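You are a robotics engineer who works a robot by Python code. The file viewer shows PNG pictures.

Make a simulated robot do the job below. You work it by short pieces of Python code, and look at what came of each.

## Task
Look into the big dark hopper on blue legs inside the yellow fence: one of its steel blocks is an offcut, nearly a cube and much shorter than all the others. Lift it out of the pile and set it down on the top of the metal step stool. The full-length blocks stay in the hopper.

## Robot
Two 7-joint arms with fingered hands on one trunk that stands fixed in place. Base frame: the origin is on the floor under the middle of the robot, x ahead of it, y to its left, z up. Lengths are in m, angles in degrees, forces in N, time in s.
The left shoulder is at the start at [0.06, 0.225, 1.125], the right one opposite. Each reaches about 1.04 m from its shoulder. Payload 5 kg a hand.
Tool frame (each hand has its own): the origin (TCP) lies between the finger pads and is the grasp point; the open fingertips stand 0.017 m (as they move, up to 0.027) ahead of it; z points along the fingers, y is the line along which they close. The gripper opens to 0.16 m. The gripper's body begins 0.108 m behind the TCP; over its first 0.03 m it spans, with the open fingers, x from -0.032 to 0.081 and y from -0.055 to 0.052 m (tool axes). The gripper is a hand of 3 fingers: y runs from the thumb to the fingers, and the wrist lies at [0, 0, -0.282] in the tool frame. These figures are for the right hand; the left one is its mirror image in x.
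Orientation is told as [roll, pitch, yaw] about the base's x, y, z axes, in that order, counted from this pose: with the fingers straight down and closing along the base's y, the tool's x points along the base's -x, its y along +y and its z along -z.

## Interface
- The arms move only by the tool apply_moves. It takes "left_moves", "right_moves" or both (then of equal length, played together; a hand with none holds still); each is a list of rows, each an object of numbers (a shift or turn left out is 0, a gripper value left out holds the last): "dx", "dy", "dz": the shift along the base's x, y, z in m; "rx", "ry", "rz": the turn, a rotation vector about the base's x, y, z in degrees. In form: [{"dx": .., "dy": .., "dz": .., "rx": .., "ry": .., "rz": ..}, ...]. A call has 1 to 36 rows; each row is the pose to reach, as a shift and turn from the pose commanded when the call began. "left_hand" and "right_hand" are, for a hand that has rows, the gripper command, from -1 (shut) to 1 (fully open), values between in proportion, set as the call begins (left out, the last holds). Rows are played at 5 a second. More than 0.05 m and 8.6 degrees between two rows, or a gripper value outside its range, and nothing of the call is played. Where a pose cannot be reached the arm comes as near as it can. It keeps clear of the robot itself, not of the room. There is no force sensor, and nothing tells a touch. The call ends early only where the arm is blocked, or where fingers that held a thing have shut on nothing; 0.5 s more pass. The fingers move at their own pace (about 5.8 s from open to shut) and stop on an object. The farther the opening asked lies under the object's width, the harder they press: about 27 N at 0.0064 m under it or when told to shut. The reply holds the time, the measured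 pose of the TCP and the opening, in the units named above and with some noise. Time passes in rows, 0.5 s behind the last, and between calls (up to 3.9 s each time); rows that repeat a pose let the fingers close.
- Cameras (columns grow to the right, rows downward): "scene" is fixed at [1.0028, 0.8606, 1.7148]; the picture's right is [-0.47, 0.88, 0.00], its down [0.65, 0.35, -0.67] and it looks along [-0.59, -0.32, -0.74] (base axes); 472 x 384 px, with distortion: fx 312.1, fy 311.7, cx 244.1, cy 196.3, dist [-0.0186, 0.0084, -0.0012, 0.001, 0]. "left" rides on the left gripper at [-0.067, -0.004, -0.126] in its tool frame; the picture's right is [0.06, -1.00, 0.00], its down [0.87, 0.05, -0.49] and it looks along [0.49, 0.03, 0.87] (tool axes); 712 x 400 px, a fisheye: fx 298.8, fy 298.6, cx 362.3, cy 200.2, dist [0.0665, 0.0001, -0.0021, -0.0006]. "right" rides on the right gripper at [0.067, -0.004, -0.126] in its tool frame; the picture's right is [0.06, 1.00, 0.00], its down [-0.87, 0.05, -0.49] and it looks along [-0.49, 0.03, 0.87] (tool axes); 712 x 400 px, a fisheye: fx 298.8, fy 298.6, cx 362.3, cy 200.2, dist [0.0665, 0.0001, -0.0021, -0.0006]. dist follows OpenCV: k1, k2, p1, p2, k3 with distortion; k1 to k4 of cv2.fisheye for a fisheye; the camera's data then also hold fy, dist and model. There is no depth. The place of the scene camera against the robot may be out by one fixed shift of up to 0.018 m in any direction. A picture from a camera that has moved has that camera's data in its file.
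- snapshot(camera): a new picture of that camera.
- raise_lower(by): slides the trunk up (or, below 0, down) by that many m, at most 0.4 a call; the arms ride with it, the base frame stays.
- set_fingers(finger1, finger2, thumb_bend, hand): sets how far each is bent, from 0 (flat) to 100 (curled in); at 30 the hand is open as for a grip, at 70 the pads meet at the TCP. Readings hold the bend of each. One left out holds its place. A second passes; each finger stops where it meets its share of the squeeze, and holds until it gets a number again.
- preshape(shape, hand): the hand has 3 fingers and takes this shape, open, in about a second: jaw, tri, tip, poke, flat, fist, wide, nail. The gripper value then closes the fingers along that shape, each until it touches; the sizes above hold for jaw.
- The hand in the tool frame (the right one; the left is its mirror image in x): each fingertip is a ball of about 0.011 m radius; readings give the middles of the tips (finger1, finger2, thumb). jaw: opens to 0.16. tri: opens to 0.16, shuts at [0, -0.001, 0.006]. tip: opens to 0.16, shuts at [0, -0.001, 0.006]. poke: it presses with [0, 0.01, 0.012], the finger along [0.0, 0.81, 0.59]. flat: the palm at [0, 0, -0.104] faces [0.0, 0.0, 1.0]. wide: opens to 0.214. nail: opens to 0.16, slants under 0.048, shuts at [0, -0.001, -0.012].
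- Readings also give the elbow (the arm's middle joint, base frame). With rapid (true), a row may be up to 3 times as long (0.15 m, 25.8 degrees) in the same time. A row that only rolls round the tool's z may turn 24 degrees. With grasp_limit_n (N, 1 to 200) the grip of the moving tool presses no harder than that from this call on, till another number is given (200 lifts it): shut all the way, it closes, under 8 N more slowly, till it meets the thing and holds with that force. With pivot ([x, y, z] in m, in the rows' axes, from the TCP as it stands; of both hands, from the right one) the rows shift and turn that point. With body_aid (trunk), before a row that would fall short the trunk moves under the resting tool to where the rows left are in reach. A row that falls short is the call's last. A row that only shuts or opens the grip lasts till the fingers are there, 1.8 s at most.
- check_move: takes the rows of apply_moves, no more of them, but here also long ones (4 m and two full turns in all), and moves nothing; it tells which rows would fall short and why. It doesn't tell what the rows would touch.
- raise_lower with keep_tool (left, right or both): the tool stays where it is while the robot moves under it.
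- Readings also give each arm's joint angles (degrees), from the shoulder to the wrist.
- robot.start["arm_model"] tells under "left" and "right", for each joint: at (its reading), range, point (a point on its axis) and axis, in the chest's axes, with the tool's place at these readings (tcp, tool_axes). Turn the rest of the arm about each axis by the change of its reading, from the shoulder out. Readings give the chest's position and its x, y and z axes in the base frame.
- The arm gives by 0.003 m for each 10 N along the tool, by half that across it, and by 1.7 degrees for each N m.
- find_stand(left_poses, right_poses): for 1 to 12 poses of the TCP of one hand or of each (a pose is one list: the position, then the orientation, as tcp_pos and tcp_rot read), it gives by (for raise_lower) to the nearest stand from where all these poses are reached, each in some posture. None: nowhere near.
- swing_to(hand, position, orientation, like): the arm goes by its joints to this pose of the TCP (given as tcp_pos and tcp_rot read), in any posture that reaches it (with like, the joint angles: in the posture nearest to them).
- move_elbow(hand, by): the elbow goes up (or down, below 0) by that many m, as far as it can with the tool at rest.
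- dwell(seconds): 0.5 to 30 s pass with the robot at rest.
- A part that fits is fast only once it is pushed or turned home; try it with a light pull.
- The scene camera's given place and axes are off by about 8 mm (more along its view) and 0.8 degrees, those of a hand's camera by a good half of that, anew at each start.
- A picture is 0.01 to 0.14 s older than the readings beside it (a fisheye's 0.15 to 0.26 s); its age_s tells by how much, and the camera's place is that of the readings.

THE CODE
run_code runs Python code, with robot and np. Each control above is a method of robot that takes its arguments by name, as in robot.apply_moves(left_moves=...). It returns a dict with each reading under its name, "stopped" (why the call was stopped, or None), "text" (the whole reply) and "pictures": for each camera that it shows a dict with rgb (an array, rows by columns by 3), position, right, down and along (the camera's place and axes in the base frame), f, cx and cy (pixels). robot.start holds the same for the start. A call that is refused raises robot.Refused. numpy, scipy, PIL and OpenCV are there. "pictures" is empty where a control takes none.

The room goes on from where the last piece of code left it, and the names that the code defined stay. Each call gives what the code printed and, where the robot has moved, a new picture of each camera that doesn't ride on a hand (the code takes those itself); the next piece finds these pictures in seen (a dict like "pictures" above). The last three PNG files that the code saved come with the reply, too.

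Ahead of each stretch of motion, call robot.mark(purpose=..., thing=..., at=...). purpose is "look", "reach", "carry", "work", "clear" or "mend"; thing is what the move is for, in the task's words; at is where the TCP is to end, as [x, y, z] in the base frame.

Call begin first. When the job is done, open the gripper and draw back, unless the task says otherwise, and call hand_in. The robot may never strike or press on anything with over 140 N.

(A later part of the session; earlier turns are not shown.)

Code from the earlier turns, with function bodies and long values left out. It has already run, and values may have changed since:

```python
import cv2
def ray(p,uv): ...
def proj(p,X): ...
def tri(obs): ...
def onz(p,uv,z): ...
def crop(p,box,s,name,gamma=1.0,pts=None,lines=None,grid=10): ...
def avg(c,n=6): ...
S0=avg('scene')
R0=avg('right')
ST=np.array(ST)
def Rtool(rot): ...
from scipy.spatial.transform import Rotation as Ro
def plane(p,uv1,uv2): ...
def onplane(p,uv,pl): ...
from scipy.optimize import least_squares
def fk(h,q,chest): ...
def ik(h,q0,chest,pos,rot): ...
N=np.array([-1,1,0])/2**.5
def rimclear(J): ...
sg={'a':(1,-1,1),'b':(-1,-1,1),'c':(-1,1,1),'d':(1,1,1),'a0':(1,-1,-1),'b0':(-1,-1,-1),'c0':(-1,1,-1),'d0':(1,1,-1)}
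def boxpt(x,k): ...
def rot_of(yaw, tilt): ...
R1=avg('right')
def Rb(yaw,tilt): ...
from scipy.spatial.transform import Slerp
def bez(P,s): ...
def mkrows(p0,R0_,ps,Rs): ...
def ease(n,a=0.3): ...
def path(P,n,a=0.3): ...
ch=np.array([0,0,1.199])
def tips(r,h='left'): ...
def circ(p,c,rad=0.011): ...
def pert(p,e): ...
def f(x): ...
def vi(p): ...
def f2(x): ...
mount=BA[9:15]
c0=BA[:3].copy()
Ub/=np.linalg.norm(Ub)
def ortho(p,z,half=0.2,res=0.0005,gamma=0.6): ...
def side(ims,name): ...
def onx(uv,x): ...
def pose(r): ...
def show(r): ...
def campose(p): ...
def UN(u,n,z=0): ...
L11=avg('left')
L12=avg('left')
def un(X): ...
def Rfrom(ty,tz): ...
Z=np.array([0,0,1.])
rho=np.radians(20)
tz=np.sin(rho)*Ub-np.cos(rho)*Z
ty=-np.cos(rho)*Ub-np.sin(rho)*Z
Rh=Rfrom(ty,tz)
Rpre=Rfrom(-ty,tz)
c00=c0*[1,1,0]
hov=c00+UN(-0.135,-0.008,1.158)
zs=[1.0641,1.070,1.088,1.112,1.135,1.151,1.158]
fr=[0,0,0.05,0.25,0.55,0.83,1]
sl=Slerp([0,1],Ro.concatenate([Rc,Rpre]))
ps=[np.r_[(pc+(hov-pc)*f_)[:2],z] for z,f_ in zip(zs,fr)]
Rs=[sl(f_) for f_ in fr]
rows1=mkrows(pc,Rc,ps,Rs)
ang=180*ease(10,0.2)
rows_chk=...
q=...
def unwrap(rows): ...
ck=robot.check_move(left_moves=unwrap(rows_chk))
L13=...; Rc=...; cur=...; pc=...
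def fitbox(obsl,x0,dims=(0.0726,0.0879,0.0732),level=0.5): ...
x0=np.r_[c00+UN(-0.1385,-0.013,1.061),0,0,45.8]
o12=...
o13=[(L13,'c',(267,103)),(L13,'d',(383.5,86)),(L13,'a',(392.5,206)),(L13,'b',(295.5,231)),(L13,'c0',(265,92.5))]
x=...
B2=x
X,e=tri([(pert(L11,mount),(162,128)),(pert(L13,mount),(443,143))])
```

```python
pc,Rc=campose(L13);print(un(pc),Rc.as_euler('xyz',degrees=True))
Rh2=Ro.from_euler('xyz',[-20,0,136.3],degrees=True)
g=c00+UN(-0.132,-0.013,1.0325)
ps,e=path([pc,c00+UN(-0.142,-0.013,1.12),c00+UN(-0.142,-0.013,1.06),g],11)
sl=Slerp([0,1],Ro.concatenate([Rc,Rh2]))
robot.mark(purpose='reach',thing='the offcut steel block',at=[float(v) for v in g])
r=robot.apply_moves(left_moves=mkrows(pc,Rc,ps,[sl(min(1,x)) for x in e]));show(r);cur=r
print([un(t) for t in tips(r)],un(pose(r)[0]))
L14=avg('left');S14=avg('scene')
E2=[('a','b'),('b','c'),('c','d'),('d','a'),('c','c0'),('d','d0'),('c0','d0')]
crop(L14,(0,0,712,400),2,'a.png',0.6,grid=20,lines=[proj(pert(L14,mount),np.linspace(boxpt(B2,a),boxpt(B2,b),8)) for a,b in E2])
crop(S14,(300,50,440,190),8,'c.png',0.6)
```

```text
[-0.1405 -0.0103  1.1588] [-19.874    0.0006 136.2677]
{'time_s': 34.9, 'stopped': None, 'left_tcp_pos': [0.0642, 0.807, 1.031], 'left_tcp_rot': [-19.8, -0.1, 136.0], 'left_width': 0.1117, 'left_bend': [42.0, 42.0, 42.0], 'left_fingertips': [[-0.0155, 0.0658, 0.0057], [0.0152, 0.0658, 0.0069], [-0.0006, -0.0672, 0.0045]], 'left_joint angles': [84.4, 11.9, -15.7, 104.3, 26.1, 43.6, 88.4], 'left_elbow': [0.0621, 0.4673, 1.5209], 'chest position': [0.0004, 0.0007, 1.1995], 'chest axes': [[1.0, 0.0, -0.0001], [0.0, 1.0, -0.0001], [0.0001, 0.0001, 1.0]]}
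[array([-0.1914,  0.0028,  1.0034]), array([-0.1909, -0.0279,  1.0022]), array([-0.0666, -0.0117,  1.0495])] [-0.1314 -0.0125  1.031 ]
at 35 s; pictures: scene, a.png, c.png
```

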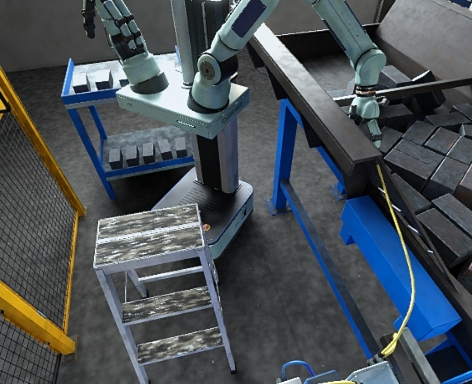

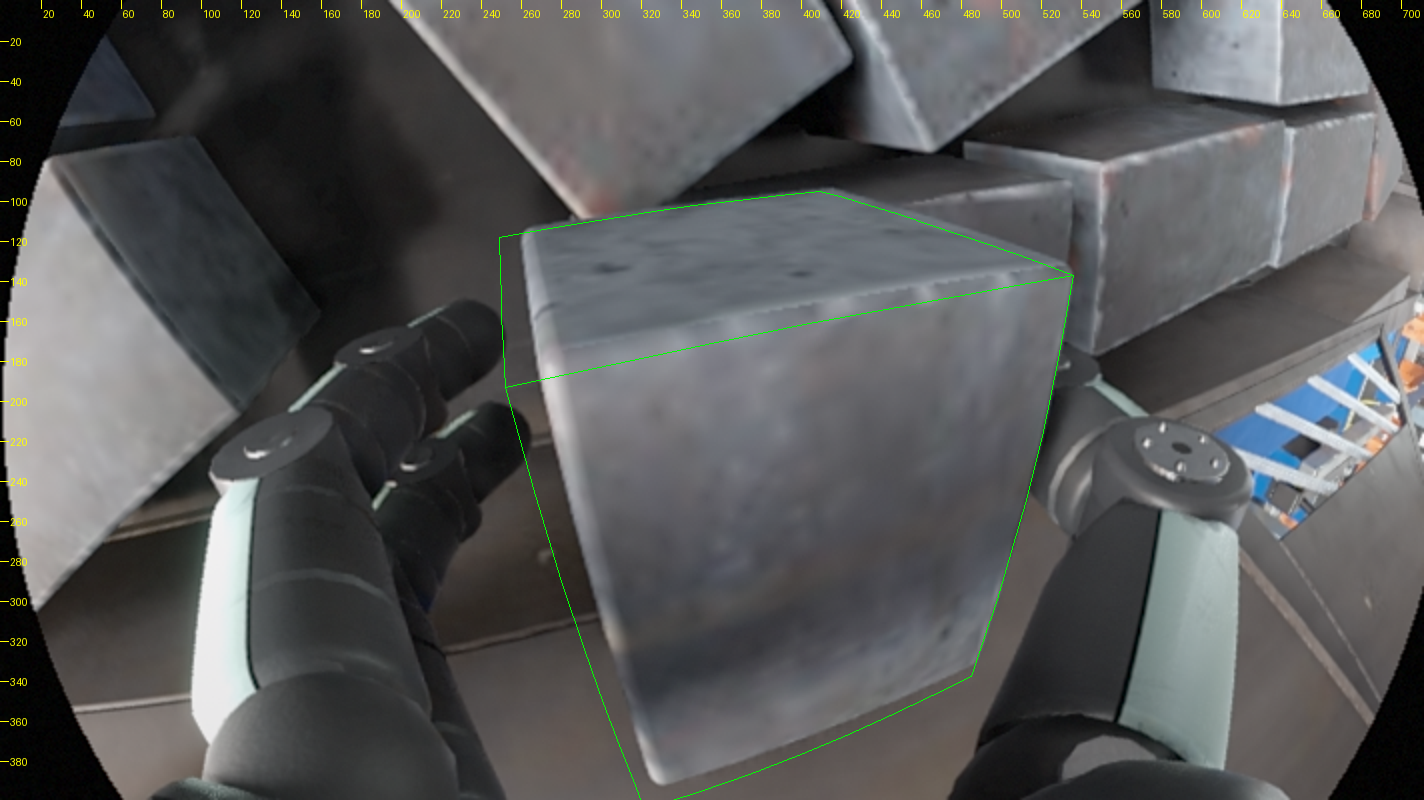

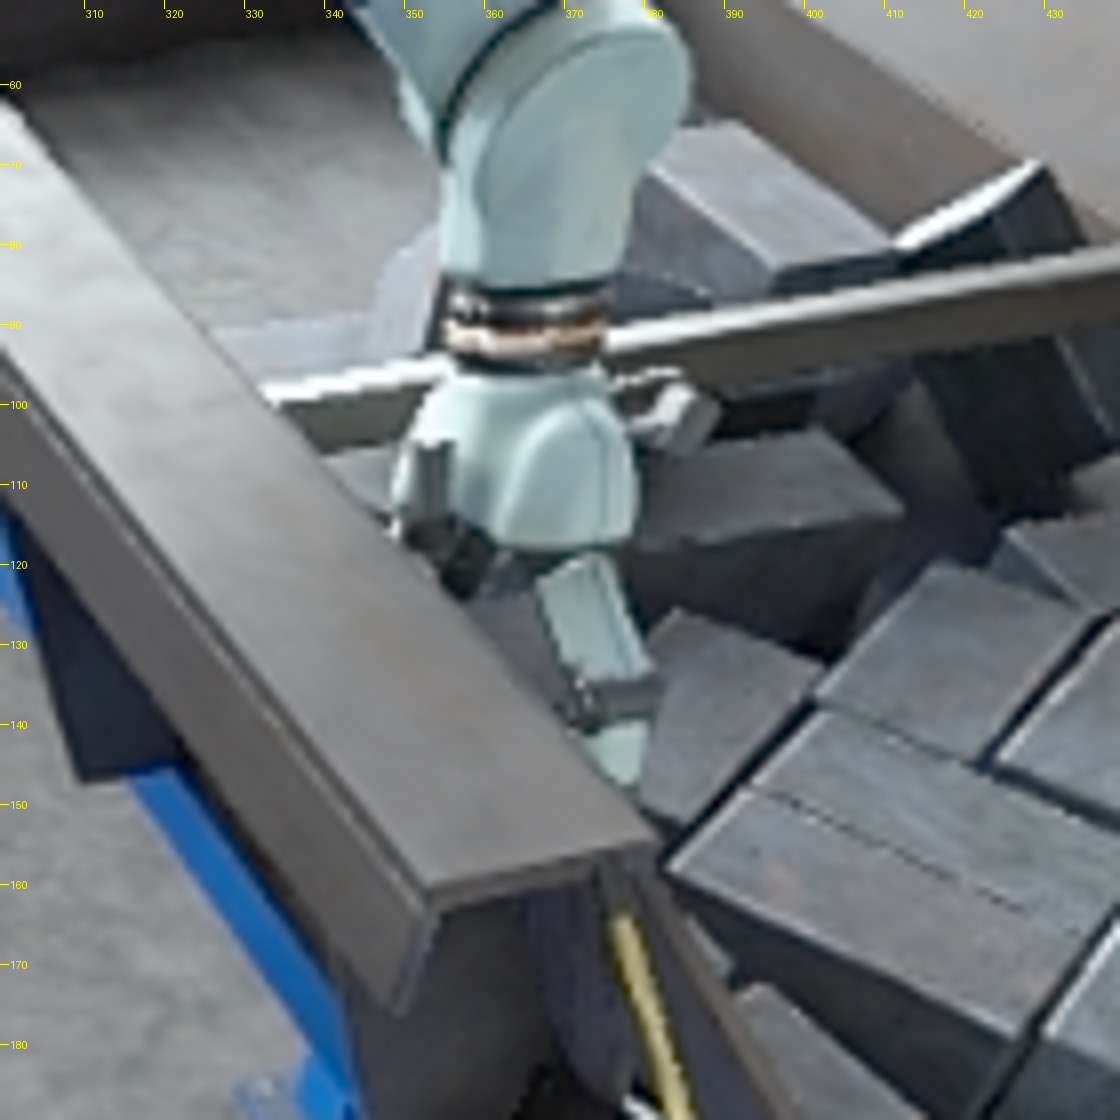

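```python
o14=[(L14,'c0',(259,114)),(L14,'d0',(415,92)),(L14,'d',(536,131)),(L14,'a',(486,334)),(L14,'b',(325,395)),(L14,'c',(265,177))]
x,fu=fitbox(o14,x0,level=2);print(un(x[:3]),x[3:6],fu);B3=x
print(un(campose(L14)[0]),campose(L14)[1].as_euler('xyz',degrees=True))
x,fu=fitbox(o14,x0,dims=(0.071,0.086,0.0715),level=2);print(un(x[:3]),x[3:6],fu)
for a,b in [((265,92.5),(259,114)),((383.5,86),(536,131)),((295.5,231),(325,395)),((381.5,67.5),(466,75)),((438,71.5),(535,89)),((459,132.5),(547,177))]:
    X,e=tri([(pert(L13,mount),a),(pert(L14,mount),b)]);print(un(X),e)
```

```text
[-0.1349 -0.0126  1.0601] [-0.3416 -0.4509 45.2975] [-0.3463 -0.5143 -0.1754  1.6627  0.5764  0.6723  0.8725 -1.5622 -0.2559
 -0.1269 -0.4856 -0.1685 -0.1708 -0.2255]
[-0.1329 -0.0132  1.0315] [-19.9658  -0.0287 136.0352]
[-0.1357 -0.0112  1.0621] [-0.3326 -0.442  45.2996] [-0.3725 -0.5024 -0.1138  1.6544  0.558   0.6519  0.8341 -1.5549 -0.2376
 -0.1137 -0.4802 -0.1683 -0.1663 -0.221 ]
[-0.1707  0.0234  0.9793] [array([-0.1, -0. ]), array([0.1, 0. ])]
[-0.0985  0.0312  1.0963] [array([ 0.1, -0.2]), array([-0.1,  0.3])]
[-0.1709 -0.0635  1.0931] [array([-1.4,  0.2]), array([ 2.6, -0.5])]
[-0.0693  0.0385  1.0258] [array([ 0. , -0.5]), array([-0.1,  0.8])]
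[-0.0065  0.0299  1.0198] [array([-0.1,  1. ]), array([ 0.3, -1.6])]
[ 0.0208 -0.0363  1.0222] [array([-0.4,  1. ]), array([ 0.7, -1.4])]
at 35 s; pictures: none, as the robot has not moved
```

```python
d=UN(0.002,0.0005,-0.002)
robot.mark(purpose='reach',thing='the offcut steel block',at=[float(v) for v in pose(cur)[0]+d])
w=dict(dx=float(d[0]),dy=float(d[1]),dz=float(d[2]),rz=-0.5)
r=robot.apply_moves(left_moves=[w,w,w,w,w,w,w,w,w],left_hand=-1);show(r);cur=r
print([un(t) for t in tips(r)],un(pose(r)[0]))
L15=avg('left')
crop(L15,(0,0,712,400),2,'a.png',0.55,grid=20,lines=[proj(pert(L15,mount),np.linspace(boxpt(B3,a),boxpt(B3,b),8)) for a,b in E2])
```

```text
{'time_s': 37.2, 'stopped': None, 'left_tcp_pos': [0.0644, 0.8092, 1.0291], 'left_tcp_rot': [-19.7, -0.1, 135.3], 'left_width': 0.064, 'left_bend': [55.0, 55.0, 54.0], 'left_fingertips': [[-0.0156, 0.0412, 0.0058], [0.014, 0.0411, 0.0058], [0.0, -0.0446, 0.0052]], 'left_joint angles': [84.5, 12.3, -15.6, 103.9, 26.2, 43.7, 87.8], 'left_elbow': [0.0592, 0.4727, 1.5184], 'chest position': [0.0004, 0.0009, 1.1995], 'chest axes': [[1.0, 0.0, -0.0001], [0.0, 1.0, -0.0003], [0.0001, 0.0003, 1.0]]}
[array([-0.1663,  0.0048,  1.0098]), array([-0.1665, -0.0248,  1.0098]), array([-0.0859, -0.0115,  1.0392])] [-0.1296 -0.0111  1.0291]
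at 37 s; pictures: scene, a.png
```

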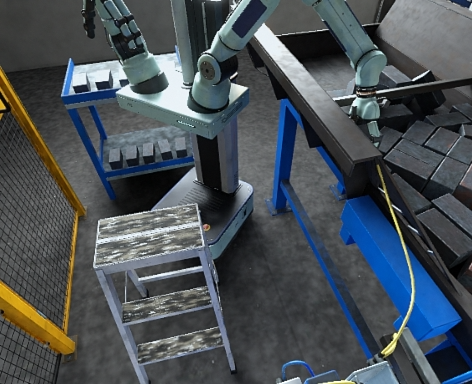

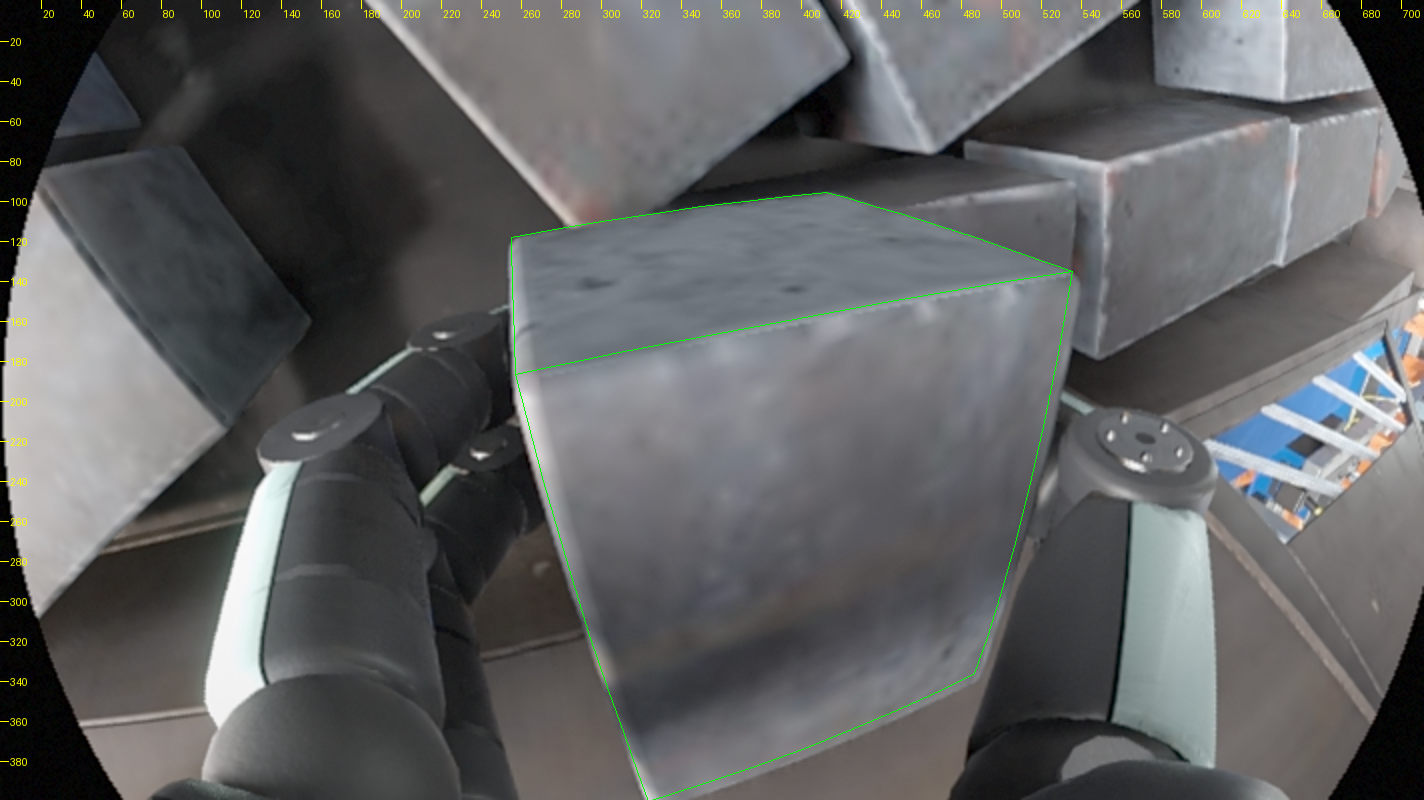

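```python
pc,Rc=campose(L15)
robot.mark(purpose='carry',thing='the offcut steel block',at=[float(v) for v in pc+[0,0,0.03]])
r=robot.apply_moves(left_moves=[dict(dz=z) for z in [0.0015,0.004,0.007,0.011,0.015,0.020,0.025,0.0285,0.030]]);show(r);cur=r
print([un(t) for t in tips(r)],un(pose(r)[0]))
L16=avg('left')
crop(L16,(0,0,712,400),2,'a.png',0.55,grid=20,lines=[proj(pert(L15,mount),np.linspace(boxpt(B3,a),boxpt(B3,b),8)) for a,b in E2])
```

```text
{'time_s': 39.6, 'stopped': None, 'left_tcp_pos': [0.0653, 0.8118, 1.0579], 'left_tcp_rot': [-20.1, -0.1, 135.4], 'left_width': 0.0581, 'left_bend': [55.0, 55.0, 56.0], 'left_fingertips': [[-0.0156, 0.0412, 0.0058], [0.014, 0.0411, 0.0058], [-0.0002, -0.038, 0.0047]], 'left_joint angles': [83.3, 9.5, -16.9, 103.0, 22.8, 47.0, 89.7], 'left_elbow': [0.0627, 0.4575, 1.5294], 'chest position': [0.0008, 0.0025, 1.1996], 'chest axes': [[1.0, -0.0003, -0.0002], [0.0003, 1.0, -0.0027], [0.0002, 0.0027, 1.0]]}
[array([-0.1637,  0.0059,  1.0383]), array([-0.1638, -0.0237,  1.0383]), array([-0.0898, -0.01  ,  1.0665])] [-0.1271 -0.0099  1.0579]
at 40 s; pictures: scene, a.png
```

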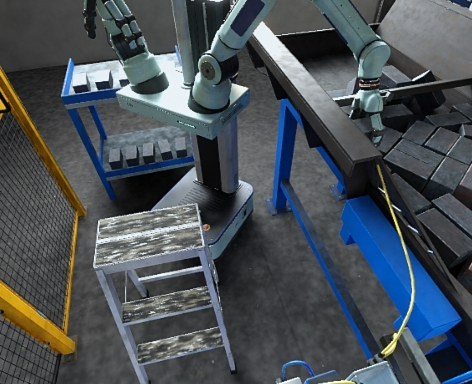

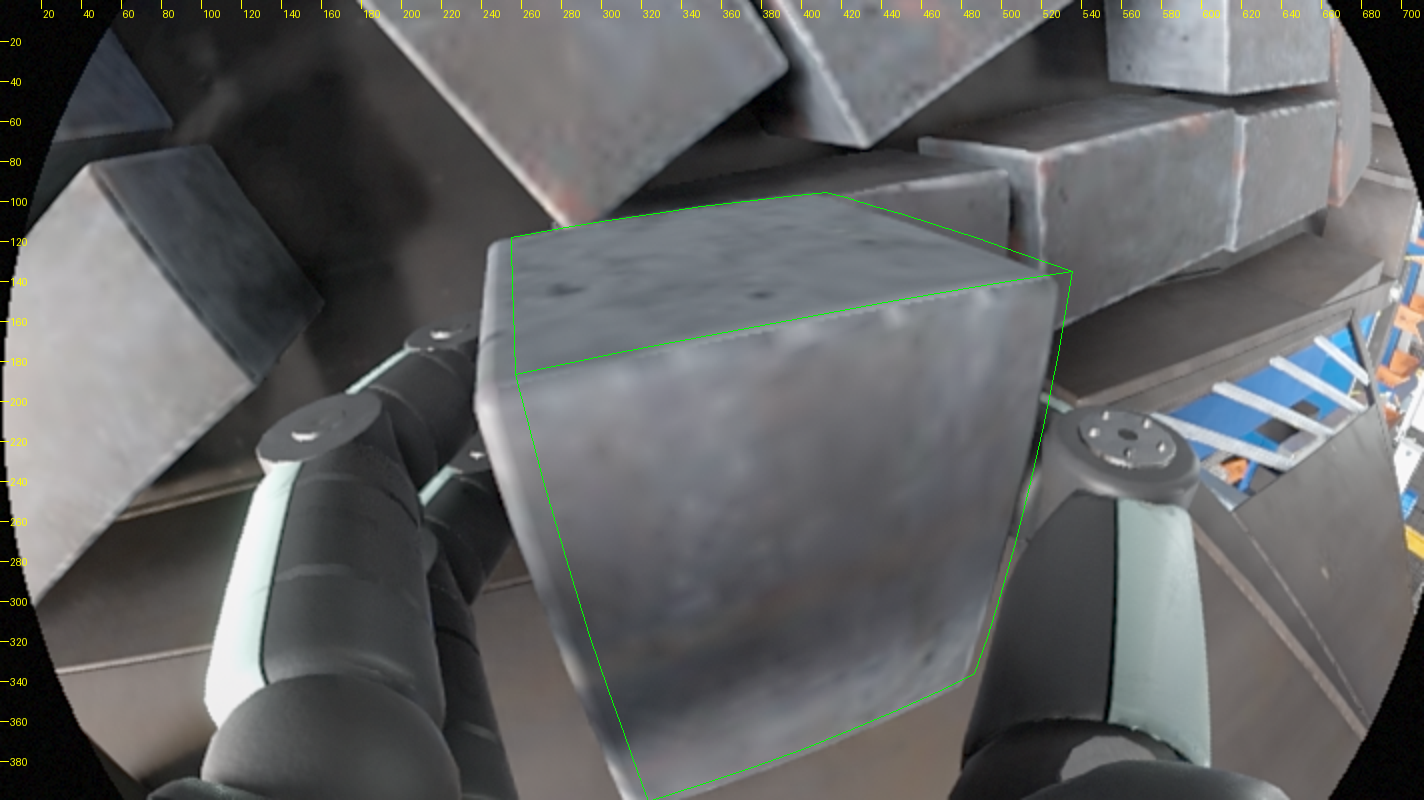

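```python
L17=avg('left')
def shift(a,b,box=(300,110,470,300)):
    x0,y0,x1,y1=box
    g=lambda p:cv2.GaussianBlur(np.mean(p['rgb'],2).astype(np.float32),(0,0),1.2)
    A=g(a);B=g(b);A=A-cv2.GaussianBlur(A,(0,0),6);B=B-cv2.GaussianBlur(B,(0,0),6)
    out=[]
    for (u,v) in [(282,145),(380,147),(445,157),(455,325)]:
        t=A[v-12:v+13,u-16:u+17];m=cv2.matchTemplate(B[v-32:v+33,u-36:u+37],t,cv2.TM_CCOEFF_NORMED);j,i=np.unravel_index(m.argmax(),m.shape);out.append((int(i-20),int(j-20),round(float(m.max()),2)))
    return out
print(shift(L16,L17),campose(L16)[0],campose(L17)[0])
crop(L17,(220,70,550,400),4,'a.png',0.6)
pc,Rc=campose(L17)
stc=np.array([0.611,0.271,0.845])
hov=np.array([0.612,0.269,0.975])
Pp=[pc,pc+[0,0,0.20],[0.07,0.80,1.42],[0.20,0.70,1.42],[0.45,0.52,1.42],[0.61,0.28,1.22],hov]
ps,e=path(Pp,36,0.22)
yw=np.clip((e-0.12)/0.78,0,1);yw=yw*yw*(3-2*yw)
Rs=[Ro.from_euler('z',-93.7*w_,degrees=True)*Rc for w_ in yw]
rows=mkrows(pc,Rc,ps,Rs)
q=np.array(cur['left_joint angles']);prev=pc
for p,R in zip(ps,Rs):
    q,er=ik('left',q,ch,p,R.as_euler('xyz',degrees=True));J=fk('left',q,ch)[0]
    print(p,'n',round(p@N,3),'step',round(np.linalg.norm(p-prev),3),np.round(q),round(er,1),round(rimclear(J)-.045,3),J[3].round(2));prev=p
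print(robot.check_move(left_moves=rows)['text'])
print(robot.check_move(left_moves=rows[1::2]+mkrows(pc,Rc,[[0.612,0.269,0.878],[0.615,0.265,0.863]],[Rs[-1],Ro.from_euler('z',41.7,degrees=True)]))['text'])
```

```text
[(0, 0, 1.0), (0, 0, 1.0), (0, 0, 1.0), (0, 0, 1.0)] [0.0653 0.8104 1.0583] [0.0653 0.8104 1.0583]
[0.0653 0.8104 1.0611] n 0.527 step 0.003 [ 83.  10. -17. 103.  22.  47.  90.] 0.0 0.09 [0.06 0.46 1.53]
[0.0653 0.8103 1.0692] n 0.527 step 0.008 [ 83.   9. -17. 102.  21.  48.  91.] 0.0 0.092 [0.06 0.45 1.53]
[0.0653 0.8103 1.0826] n 0.527 step 0.013 [ 83.   8. -17. 101.  19.  50.  92.] 0.0 0.094 [0.06 0.45 1.54]
[0.0655 0.8101 1.1014] n 0.527 step 0.019 [ 82.   6. -18. 100.  17.  53.  93.] 0.0 0.096 [0.06 0.44 1.54]
[0.066  0.8095 1.1255] n 0.526 step 0.024 [ 82.   5. -18.  99.  13.  56.  95.] 0.0 0.099 [0.06 0.43 1.55]
[0.0672 0.8083 1.1549] n 0.524 step 0.029 [ 82.   3. -18.  96.  10.  60.  97.] 0.0 0.103 [0.06 0.41 1.55]
[0.0699 0.8058 1.1895] n 0.52 step 0.035 [ 81.   0. -17.  94.   6.  65.  99.] 0.0 0.106 [0.05 0.4  1.56]
[0.0759 0.8006 1.2288] n 0.512 step 0.04 [ 81.  -2. -17.  91.   1.  71. 100.] 0.0 0.109 [0.05 0.39 1.57]
[0.0867 0.7914 1.2685] n 0.498 step 0.042 [ 80.  -4. -15.  87.  -3.  77. 101.] 0.0 0.111 [0.05 0.37 1.57]
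[0.1039 0.7772 1.3043] n 0.476 step 0.042 [ 79.  -7. -14.  84.  -7.  82. 101.] 0.0 0.113 [0.05 0.36 1.58]
[0.1276 0.7577 1.3332] n 0.446 step 0.042 [ 78.  -9. -11.  83. -11.  87. 101.] 0.0 0.115 [0.05 0.34 1.59]
[0.1561 0.7342 1.3536] n 0.409 step 0.042 [ 76. -11.  -8.  83. -14.  90. 101.] 0.0 0.117 [0.04 0.33 1.59]
[0.187  0.7084 1.3661] n 0.369 step 0.042 [ 74. -14.  -4.  84. -16.  92. 101.] 0.0 0.118 [0.04 0.31 1.59]
[0.2188 0.6814 1.3724] n 0.327 step 0.042 [ 72. -15.  -1.  86. -18.  92. 101.] 0.0 0.119 [0.04 0.3  1.6 ]
[0.2508 0.6538 1.3738] n 0.285 step 0.042 [ 70. -17.   3.  88. -19.  93. 101.] 0.0 0.119 [0.04 0.29 1.6 ]
[0.2824 0.6259 1.3712] n 0.243 step 0.042 [ 68. -17.   6.  90. -19.  92. 101.] 0.0 0.119 [0.03 0.29 1.6 ]
[0.3134 0.5978 1.3654] n 0.201 step 0.042 [ 66. -18.   9.  92. -19.  91. 100.] 0.0 0.118 [0.03 0.28 1.6 ]
[0.3438 0.5697 1.3566] n 0.16 step 0.042 [ 64. -17.  13.  93. -19.  90. 100.] 0.0 0.117 [0.03 0.29 1.6 ]
[0.3733 0.5417 1.3453] n 0.119 step 0.042 [ 62. -16.  16.  95. -19.  88. 100.] 0.0 0.115 [0.03 0.29 1.6 ]
[0.4019 0.5138 1.3315] n 0.079 step 0.042 [ 59. -15.  20.  97. -19.  85. 100.] 0.0 0.114 [0.04 0.3  1.59]
[0.4295 0.4862 1.3153] n 0.04 step 0.042 [ 57. -12.  23.  98. -19.  83. 100.] 0.0 0.112 [0.05 0.31 1.59]
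[0.4559 0.459  1.2967] n 0.002 step 0.042 [ 55.  -9.  26. 100. -19.  80. 101.] 0.0 0.11 [0.06 0.33 1.59]
[0.4811 0.4323 1.2757] n -0.035 step 0.042 [ 53.  -6.  30. 101. -20.  76. 102.] 0.0 0.108 [0.07 0.35 1.58]
[0.5048 0.4063 1.2523] n -0.07 step 0.042 [ 51.  -2.  32. 102. -22.  73. 104.] 0.0 0.107 [0.09 0.36 1.58]
[0.5269 0.3812 1.2265] n -0.103 step 0.042 [ 48.   2.  34. 103. -24.  69. 107.] 0.0 0.106 [0.11 0.38 1.57]
[0.5471 0.3573 1.1981] n -0.134 step 0.042 [ 45.   7.  35. 103. -26.  65. 110.] 0.0 0.106 [0.13 0.4  1.56]
[0.5652 0.3351 1.167 ] n -0.163 step 0.042 [ 42.  12.  36. 104. -29.  61. 114.] 0.0 0.107 [0.16 0.41 1.54]
[0.5808 0.315  1.1333] n -0.188 step 0.042 [ 39.  16.  35. 105. -32.  56. 118.] 0.0 0.109 [0.19 0.42 1.53]
[0.5931 0.2985 1.0991] n -0.208 step 0.04 [ 37.  21.  33. 106. -34.  51. 123.] 0.0 0.112 [0.21 0.43 1.51]
[0.6014 0.2866 1.0678] n -0.223 step 0.035 [ 34.  24.  31. 107. -36.  47. 127.] 0.0 0.114 [0.23 0.43 1.5 ]
[0.6067 0.2786 1.0401] n -0.232 step 0.029 [ 33.  27.  30. 108. -38.  43. 131.] 0.0 0.117 [0.25 0.43 1.49]
[0.6097 0.2737 1.0169] n -0.238 step 0.024 [ 32.  29.  28. 108. -39.  40. 133.] 0.0 0.119 [0.26 0.44 1.48]
[0.6112 0.2709 0.9986] n -0.241 step 0.019 [ 31.  31.  27. 109. -40.  37. 135.] 0.0 0.121 [0.27 0.44 1.47]
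[0.6118 0.2696 0.9855] n -0.242 step 0.013 [ 31.  32.  26. 109. -41.  36. 136.] 0.0 0.122 [0.28 0.44 1.46]
[0.612  0.2691 0.9776] n -0.242 step 0.008 [ 30.  33.  25. 109. -41.  34. 137.] 0.0 0.123 [0.28 0.44 1.46]
[0.612 0.269 0.975] n -0.243 step 0.003 [ 30.  33.  25. 109. -41.  34. 137.] 0.0 0.123 [0.28 0.44 1.46]
every row is in reach
left fingertips at the last pose, as now bent (base frame): [[0.598, 0.305, 0.957], [0.576, 0.285, 0.957], [0.636, 0.24, 0.986]]
every row is in reach
left fingertips at the last pose, as now bent (base frame): [[0.598, 0.305, 0.859], [0.576, 0.285, 0.859], [0.64, 0.236, 0.861]]
at 40 s; pictures: scene, a.png
```

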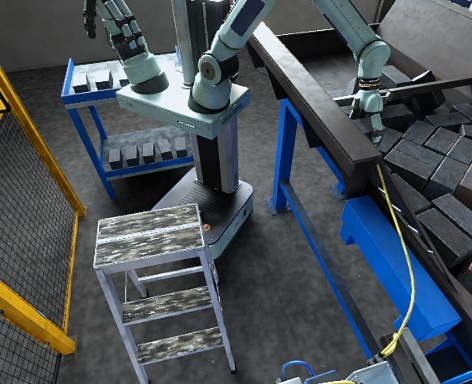

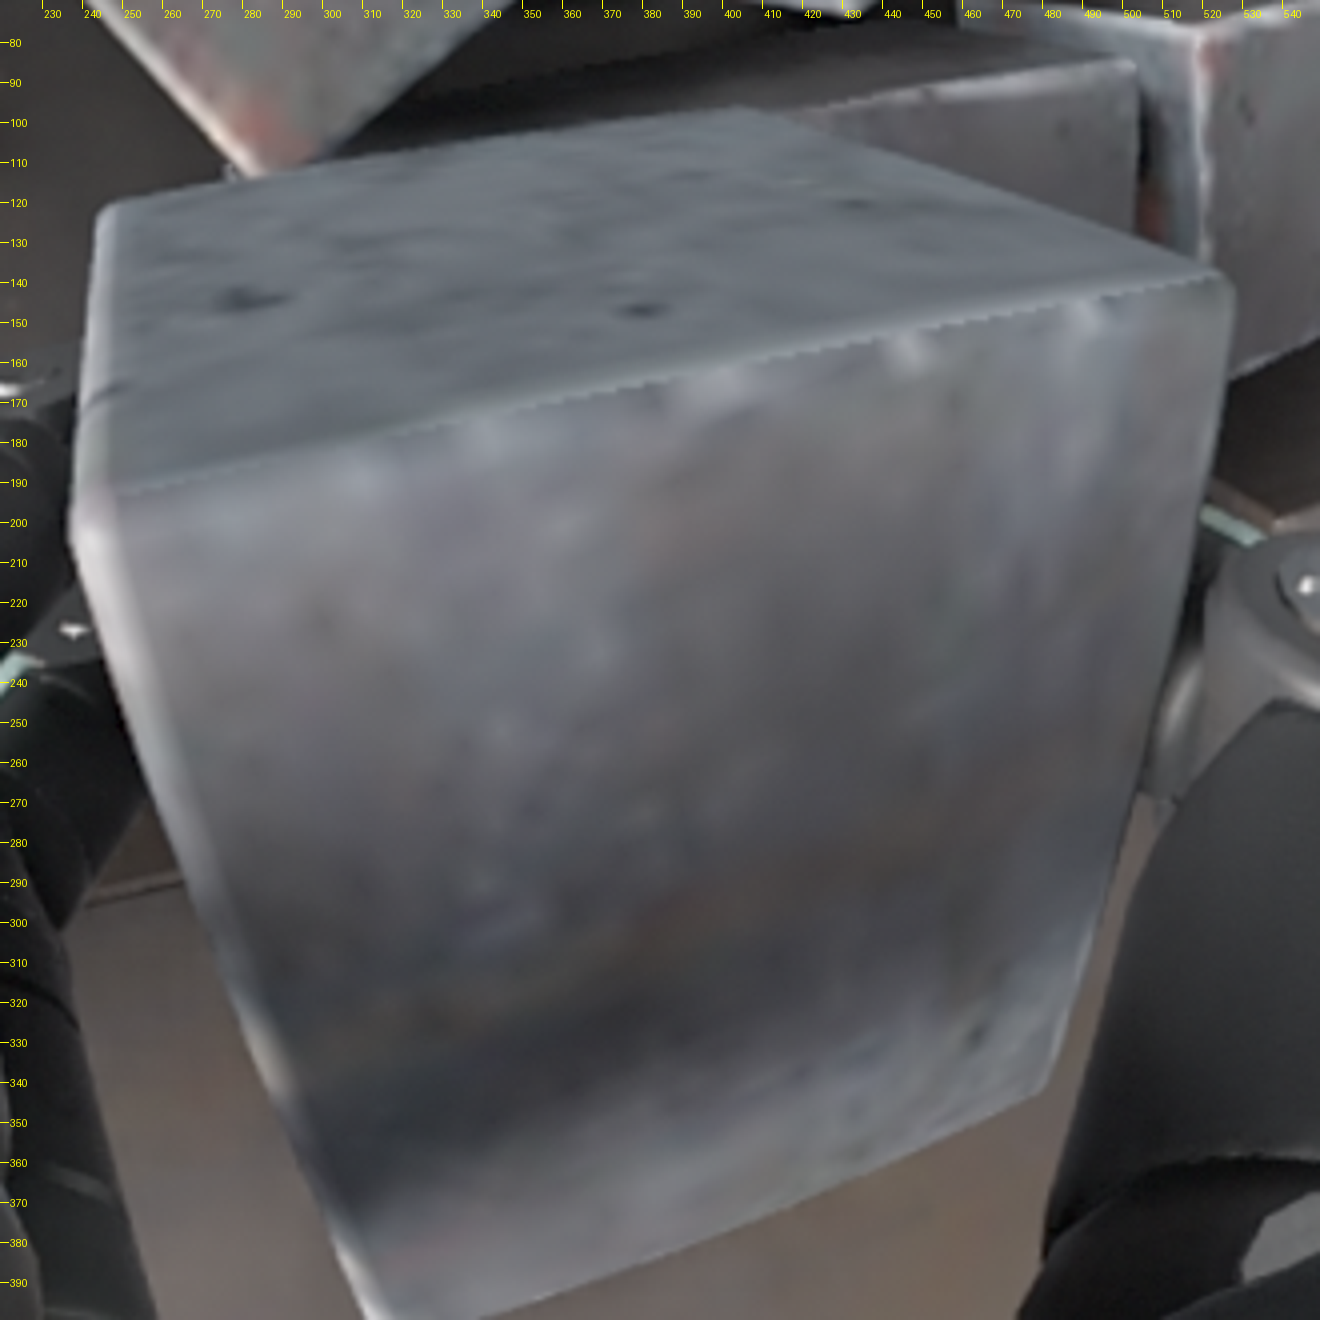

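```python
robot.mark(purpose='carry',thing='the offcut steel block',at=[float(v) for v in pc+[0,0,0.09]])
r=robot.apply_moves(left_moves=[dict(dz=float(z)) for z in 0.09*ease(7,0.4)]);show(r);cur=r
L18=avg('left');print(shift(L17,L18))
crop(L18,(0,0,712,400),2,'a.png',0.6,grid=20)
```

```text
{'time_s': 41.4, 'stopped': None, 'left_tcp_pos': [0.0653, 0.8103, 1.1479], 'left_tcp_rot': [-20.0, 0.1, 135.5], 'left_width': 0.0578, 'left_bend': [55.0, 55.0, 56.0], 'left_fingertips': [[-0.0156, 0.0412, 0.0058], [0.014, 0.0411, 0.0058], [-0.0002, -0.038, 0.0047]], 'left_joint angles': [80.6, 3.0, -19.1, 96.8, 10.4, 59.4, 96.1], 'left_elbow': [0.0579, 0.4155, 1.5545], 'chest position': [0.0008, 0.0026, 1.1996], 'chest axes': [[1.0, 0.0, -0.0002], [0.0, 1.0, -0.0028], [0.0002, 0.0028, 1.0]]}
[(0, 0, 1.0), (0, 0, 1.0), (0, 0, 0.99), (0, 0, 0.98)]
at 41 s; pictures: scene, a.png
```

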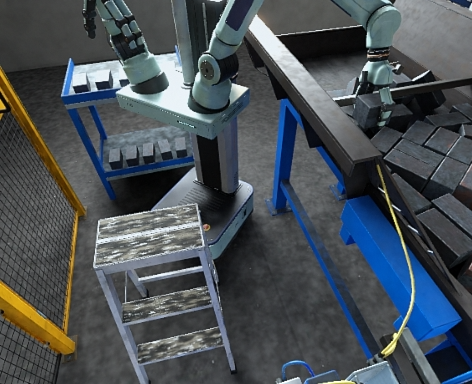

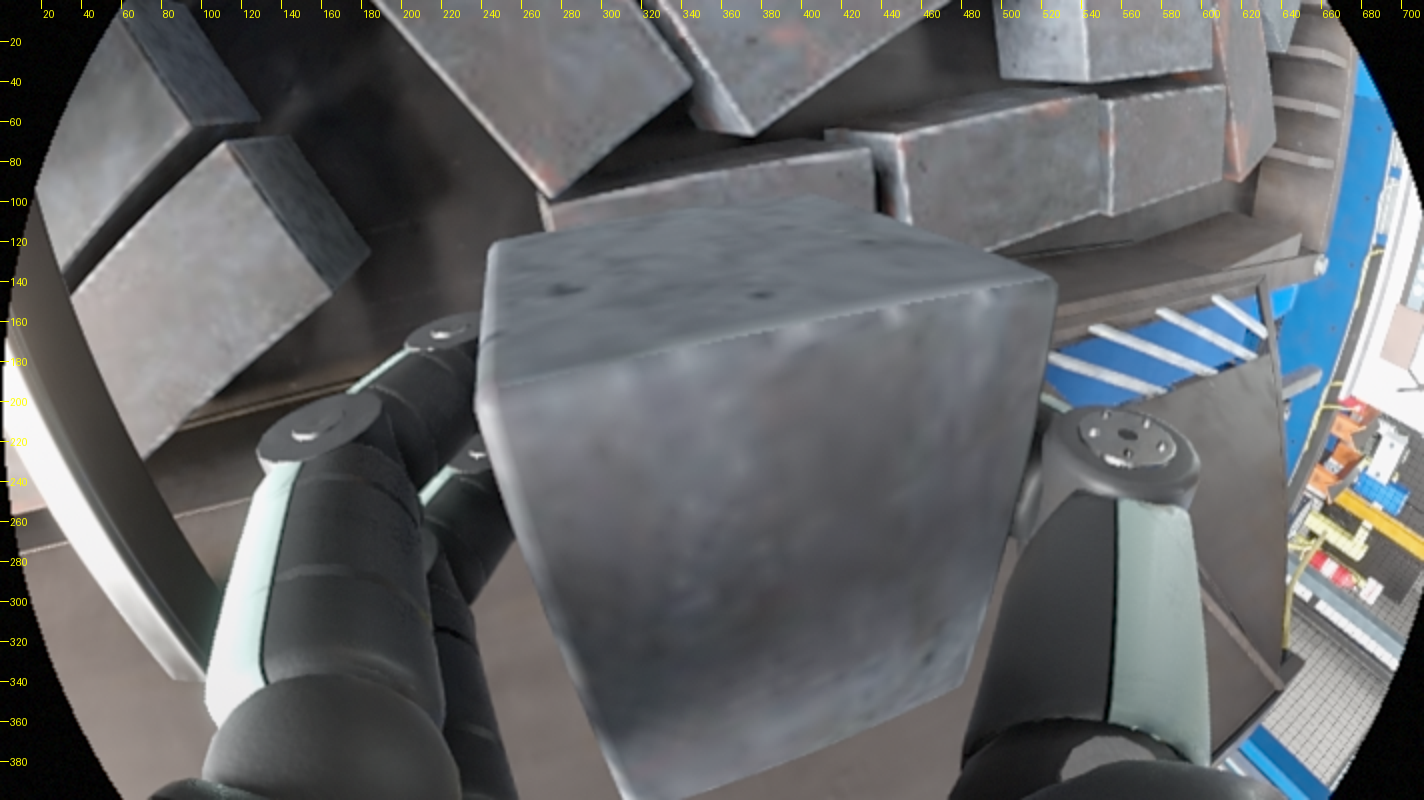

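```python
pc,Rc=campose(L18)
Pp=[pc,pc+[0,0,0.15],[0.08,0.79,1.40],[0.20,0.70,1.41],[0.45,0.52,1.41],[0.61,0.28,1.22],hov]
ps,e=path(Pp,36,0.22)
yw=np.clip((e-0.05)/0.87,0,1);yw=yw*yw*(3-2*yw)
Rs=[Ro.from_euler('z',-93.7*w_,degrees=True)*Rc for w_ in yw]
rows=mkrows(pc,Rc,ps,Rs)
over=[p[2] for p in ps if 0.22<p@N<0.43];print('lowest over rim',min(over),np.linalg.norm(np.diff(ps,axis=0),axis=1).max())
ck=robot.check_move(left_moves=rows);print(ck['text'])
if ck['text'].startswith('every row') and min(over)>1.335:
    robot.mark(purpose='carry',thing='the offcut steel block, to the top of the metal step stool',at=[float(v) for v in hov])
    r=robot.apply_moves(left_moves=rows);show(r);cur=r
    L19=avg('left');S19=avg('scene');R19=avg('right');print(shift(L17,L19),r['right_tcp_pos'])
    crop(L19,(0,0,712,400),2,'a.png',0.8,grid=20)
    crop(S19,(80,120,240,290),6,'b.png',0.8,lines=[circ(S19,c) for c in tips(r)])
    crop(R19,(340,90,560,290),5,'c.png',0.8,lines=[circ(R19,c) for c in tips(r)])
```

```text
lowest over rim 1.3606286296848538 0.03933362043067965
every row is in reach
left fingertips at the last pose, as now bent (base frame): [[0.6, 0.307, 0.958], [0.578, 0.287, 0.958], [0.638, 0.242, 0.987]]
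{'time_s': 49.0, 'stopped': None, 'left_tcp_pos': [0.6151, 0.2703, 0.9754], 'left_tcp_rot': [-20.6, 0.3, 41.7], 'left_width': 0.0578, 'left_bend': [55.0, 55.0, 56.0], 'left_fingertips': [[-0.0156, 0.0412, 0.0058], [0.014, 0.0411, 0.0058], [-0.0002, -0.038, 0.0047]], 'left_joint angles': [33.6, 34.1, 29.3, 108.9, -45.1, 35.9, 139.2], 'left_elbow': [0.2827, 0.4495, 1.4515], 'chest position': [0.0021, 0.0012, 1.1991], 'chest axes': [[1.0, 0.0, -0.0021], [0.0, 1.0, -0.001], [0.0021, 0.001, 1.0]]}
[(0, 0, 0.99), (0, 0, 0.88), (-14, 18, 0.62), (0, -1, 0.92)] [0.3665, 0.0631, 1.3671]
at 49 s; pictures: scene, a.png, b.png, c.png
```

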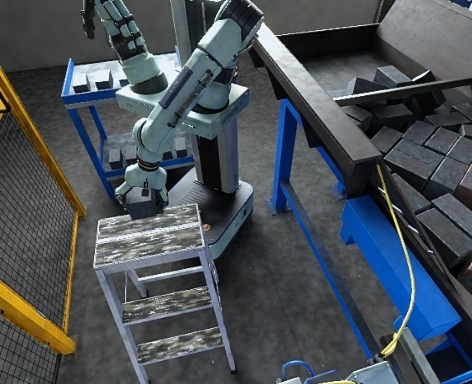

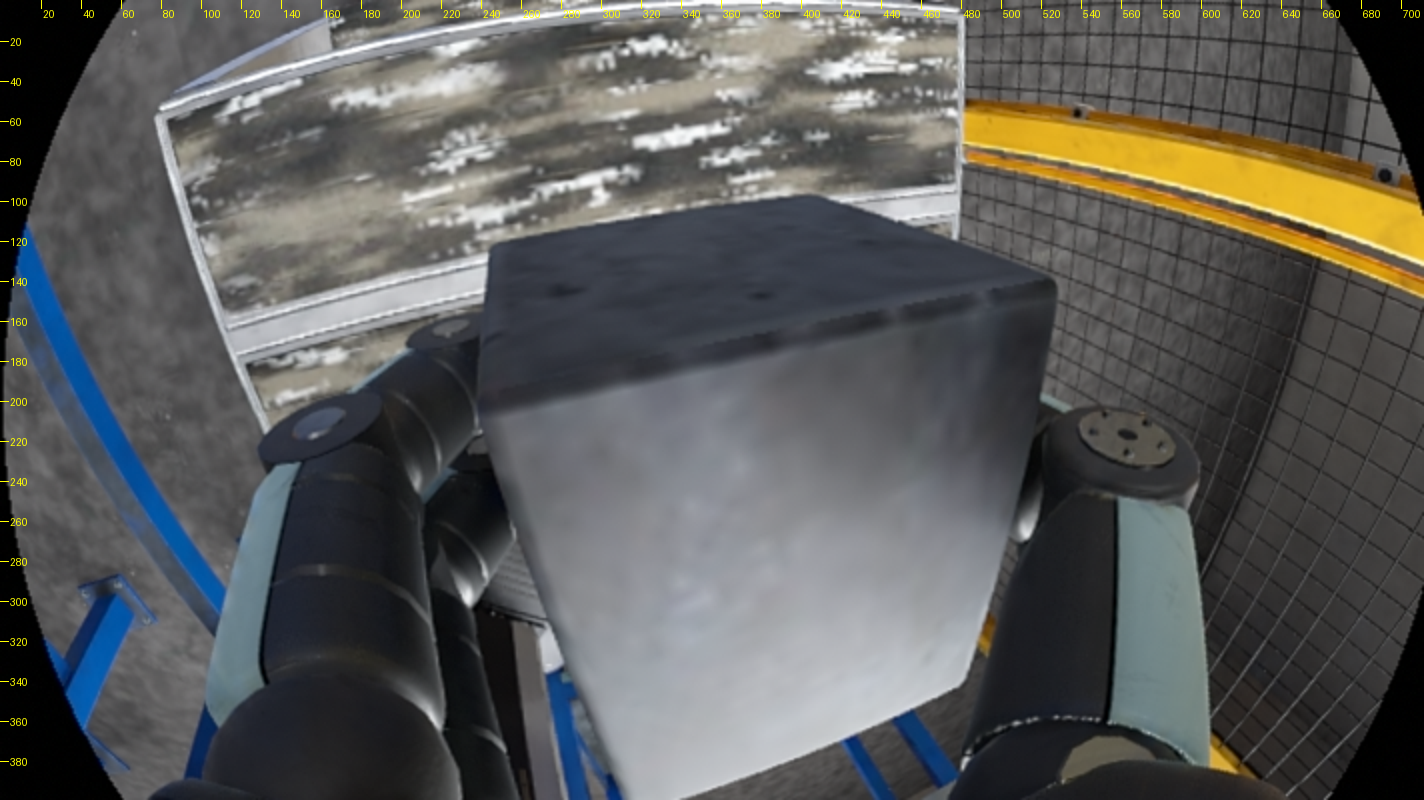

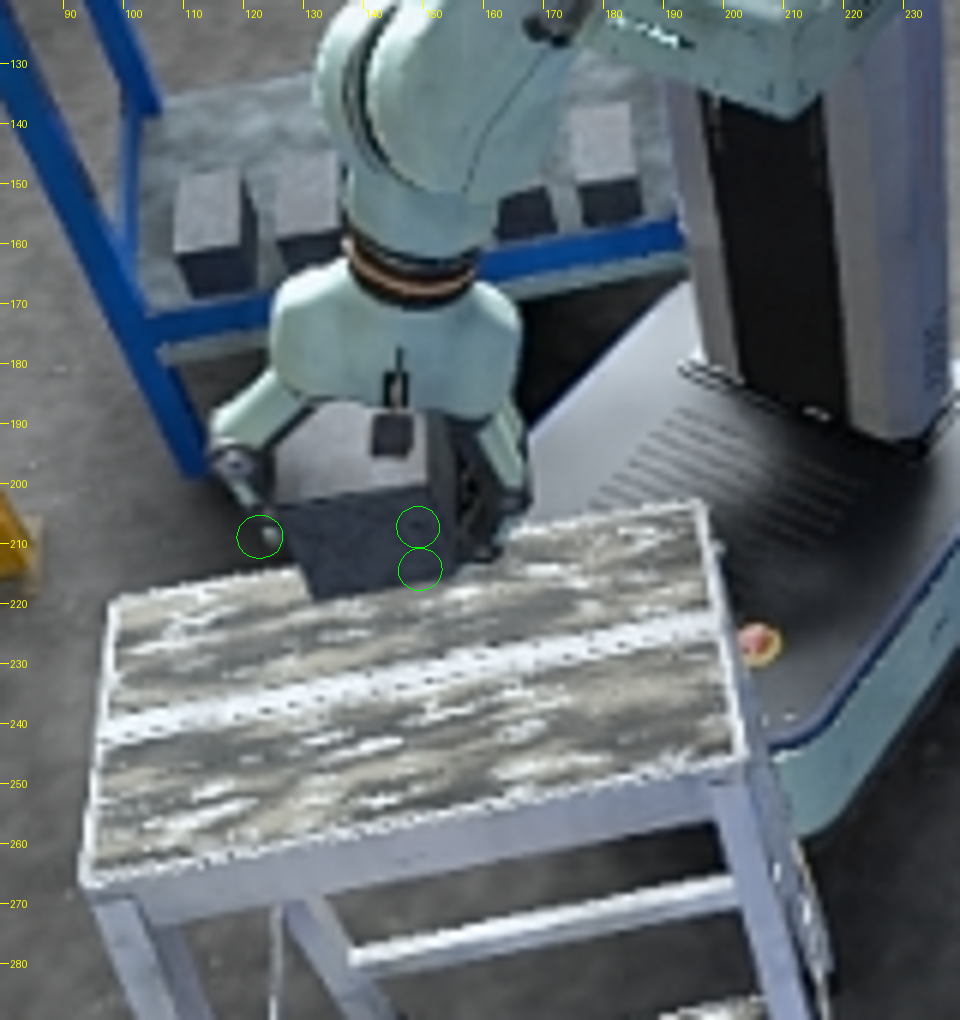

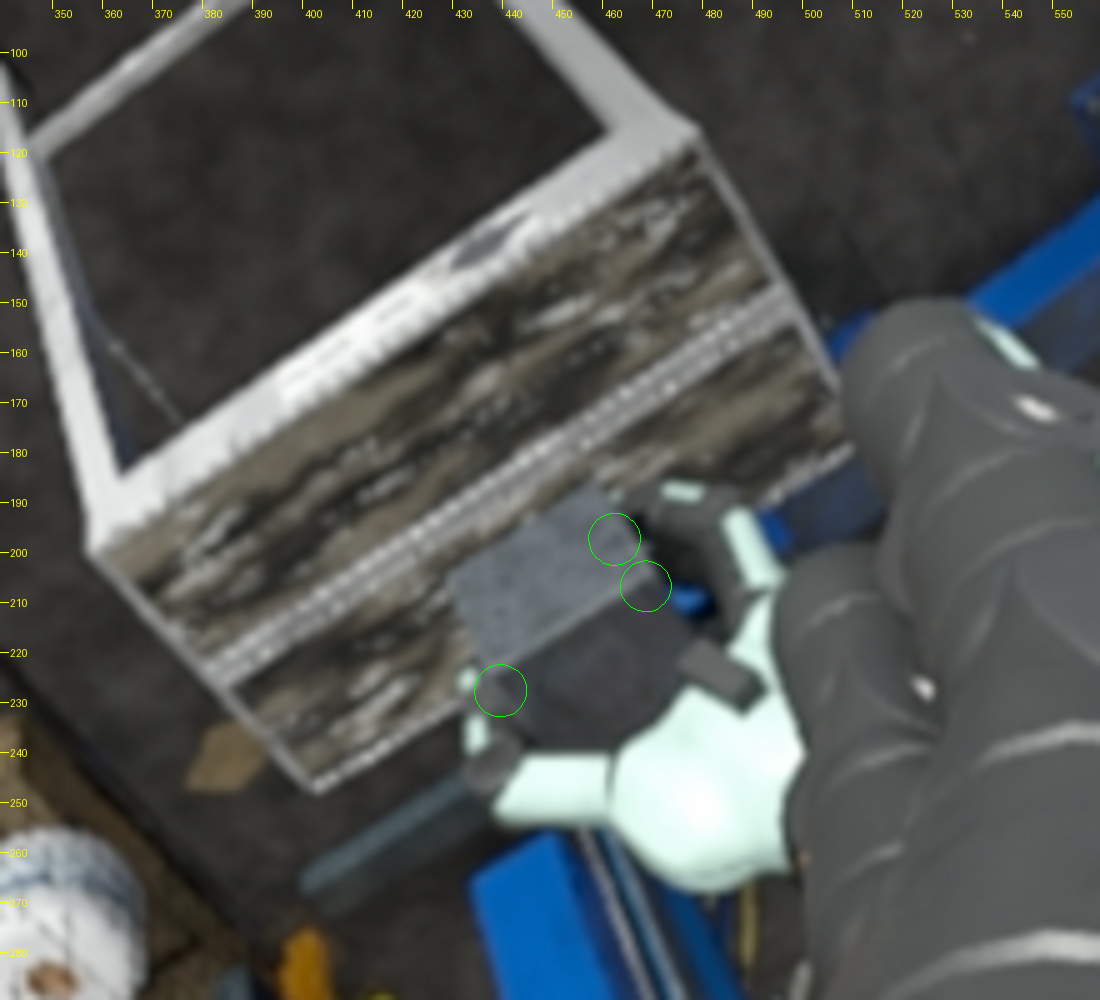

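```python
L19=avg('left');print(campose(L19)[0],campose(L19)[1].as_euler('xyz',degrees=True))
crop(L19,(60,30,200,220),6,'a.png',1.0)
crop(L19,(400,0,520,130),8,'b.png',1.0)
o17=[(L17,'c0',(244,120)),(L17,'d0',(408,95)),(L17,'d',(530,137)),(L17,'a',(480,343)),(L17,'c',(236,197))]
x,fu=fitbox(o17,x0+[0,0,0.03,0,0,0],level=5);print(un(x[:3]),x[3:6],fu);B4=x
p17,R17=campose(L17);Rt17=R17.as_matrix()@np.diag([-1,1,-1.])
inT={k:Rt17.T@(boxpt(B4,k)-p17) for k in sg};print(inT)
feat={0:[(S0,(97.5,219.5)),(R0,(357,216.5)),(R1,(357.5,201))],
1:[(S0,(196.5,202.3)),(R0,(491.5,125.5)),(R1,(479.5,117))],
2:[(S0,(93,267.3)),(R0,(404.5,266)),(R1,(402.5,249)),(L19,(482,4))],
3:[(S0,(95.2,242)),(R0,(382.5,242.5)),(R1,(381,225.5)),(L19,(480,100))],
4:[(S0,(199.8,223)),(R0,(510,161)),(R1,(499,149)),(L19,(113,171))],
5:[(S0,(204.3,245.5)),(L19,(77,57))]}
def fs(x):
    o=[]
    for k,l in feat.items():
        for p,uv in l:
            pp=pert(p,x[18:24]) if p is S0 else pert(p,mount+x[30:36]) if p is L19 else pert(p,x[24:30])
            o.append((proj(pp,x[3*k:3*k+3])[0]-uv)/0.7)
    zs=x[2:18:3]
    return np.r_[np.concatenate(o),(zs-zs.mean())/0.0005,x[18:21]/0.008,x[21:24]/0.5,x[24:27]/0.003,x[27:30]/0.35,x[30:33]/0.0015,x[33:36]/0.3]
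xi=np.r_[ST.ravel(),[0.567,0.467,0.845],np.zeros(18)]
s=least_squares(fs,xi,x_scale=np.r_[[.001]*18,np.tile([.001]*3+[.1]*3,3)]);SP=s.x[:18].reshape(6,3);print(SP,s.x[18:],np.abs(s.fun).max())
print('centre',SP[[0,1,2,5]].mean(0),'sd z',np.sqrt(np.linalg.inv(s.jac.T@s.jac)[2,2]))
```

```text
[0.6133 0.2705 0.9768] [-20.6014   0.2609  41.8967]
[-0.1359 -0.011   1.0897] [ 0.0348 -0.7743 45.5767] [ 0.5845 -0.2434 -1.4446  0.6141  0.6319  1.513   1.1163 -1.3487 -0.6873
 -0.5884  0.007  -0.1549]
{'a': array([ 0.044 , -0.0501, -0.0545]), 'b': array([ 0.044 ,  0.0183, -0.0788]), 'c': array([-0.0439,  0.0183, -0.0787]), 'd': array([-0.0439, -0.0501, -0.0544]), 'a0': array([ 0.0441, -0.0257,  0.0145]), 'b0': array([ 0.044 ,  0.0428, -0.0098]), 'c0': array([-0.0439,  0.0428, -0.0097]), 'd0': array([-0.0438, -0.0257,  0.0146])}
[[0.6686 0.0724 0.8487]
 [0.4311 0.3348 0.8487]
 [0.8139 0.205  0.8488]
 [0.7405 0.1383 0.8487]
 [0.5034 0.4007 0.8488]
 [0.574  0.4651 0.8487]] [-0.0041  0.001  -0.0067 -0.1151 -0.5395 -0.321   0.0013  0.002  -0.0006
 -0.4564  0.1196 -0.2473 -0.0003  0.0003  0.0007 -0.1945 -0.1653  0.2095] 1.5243304121380725
centre [0.6219 0.2693 0.8487] sd z 0.0026061939114722247
at 49 s; pictures: a.png, b.png
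```

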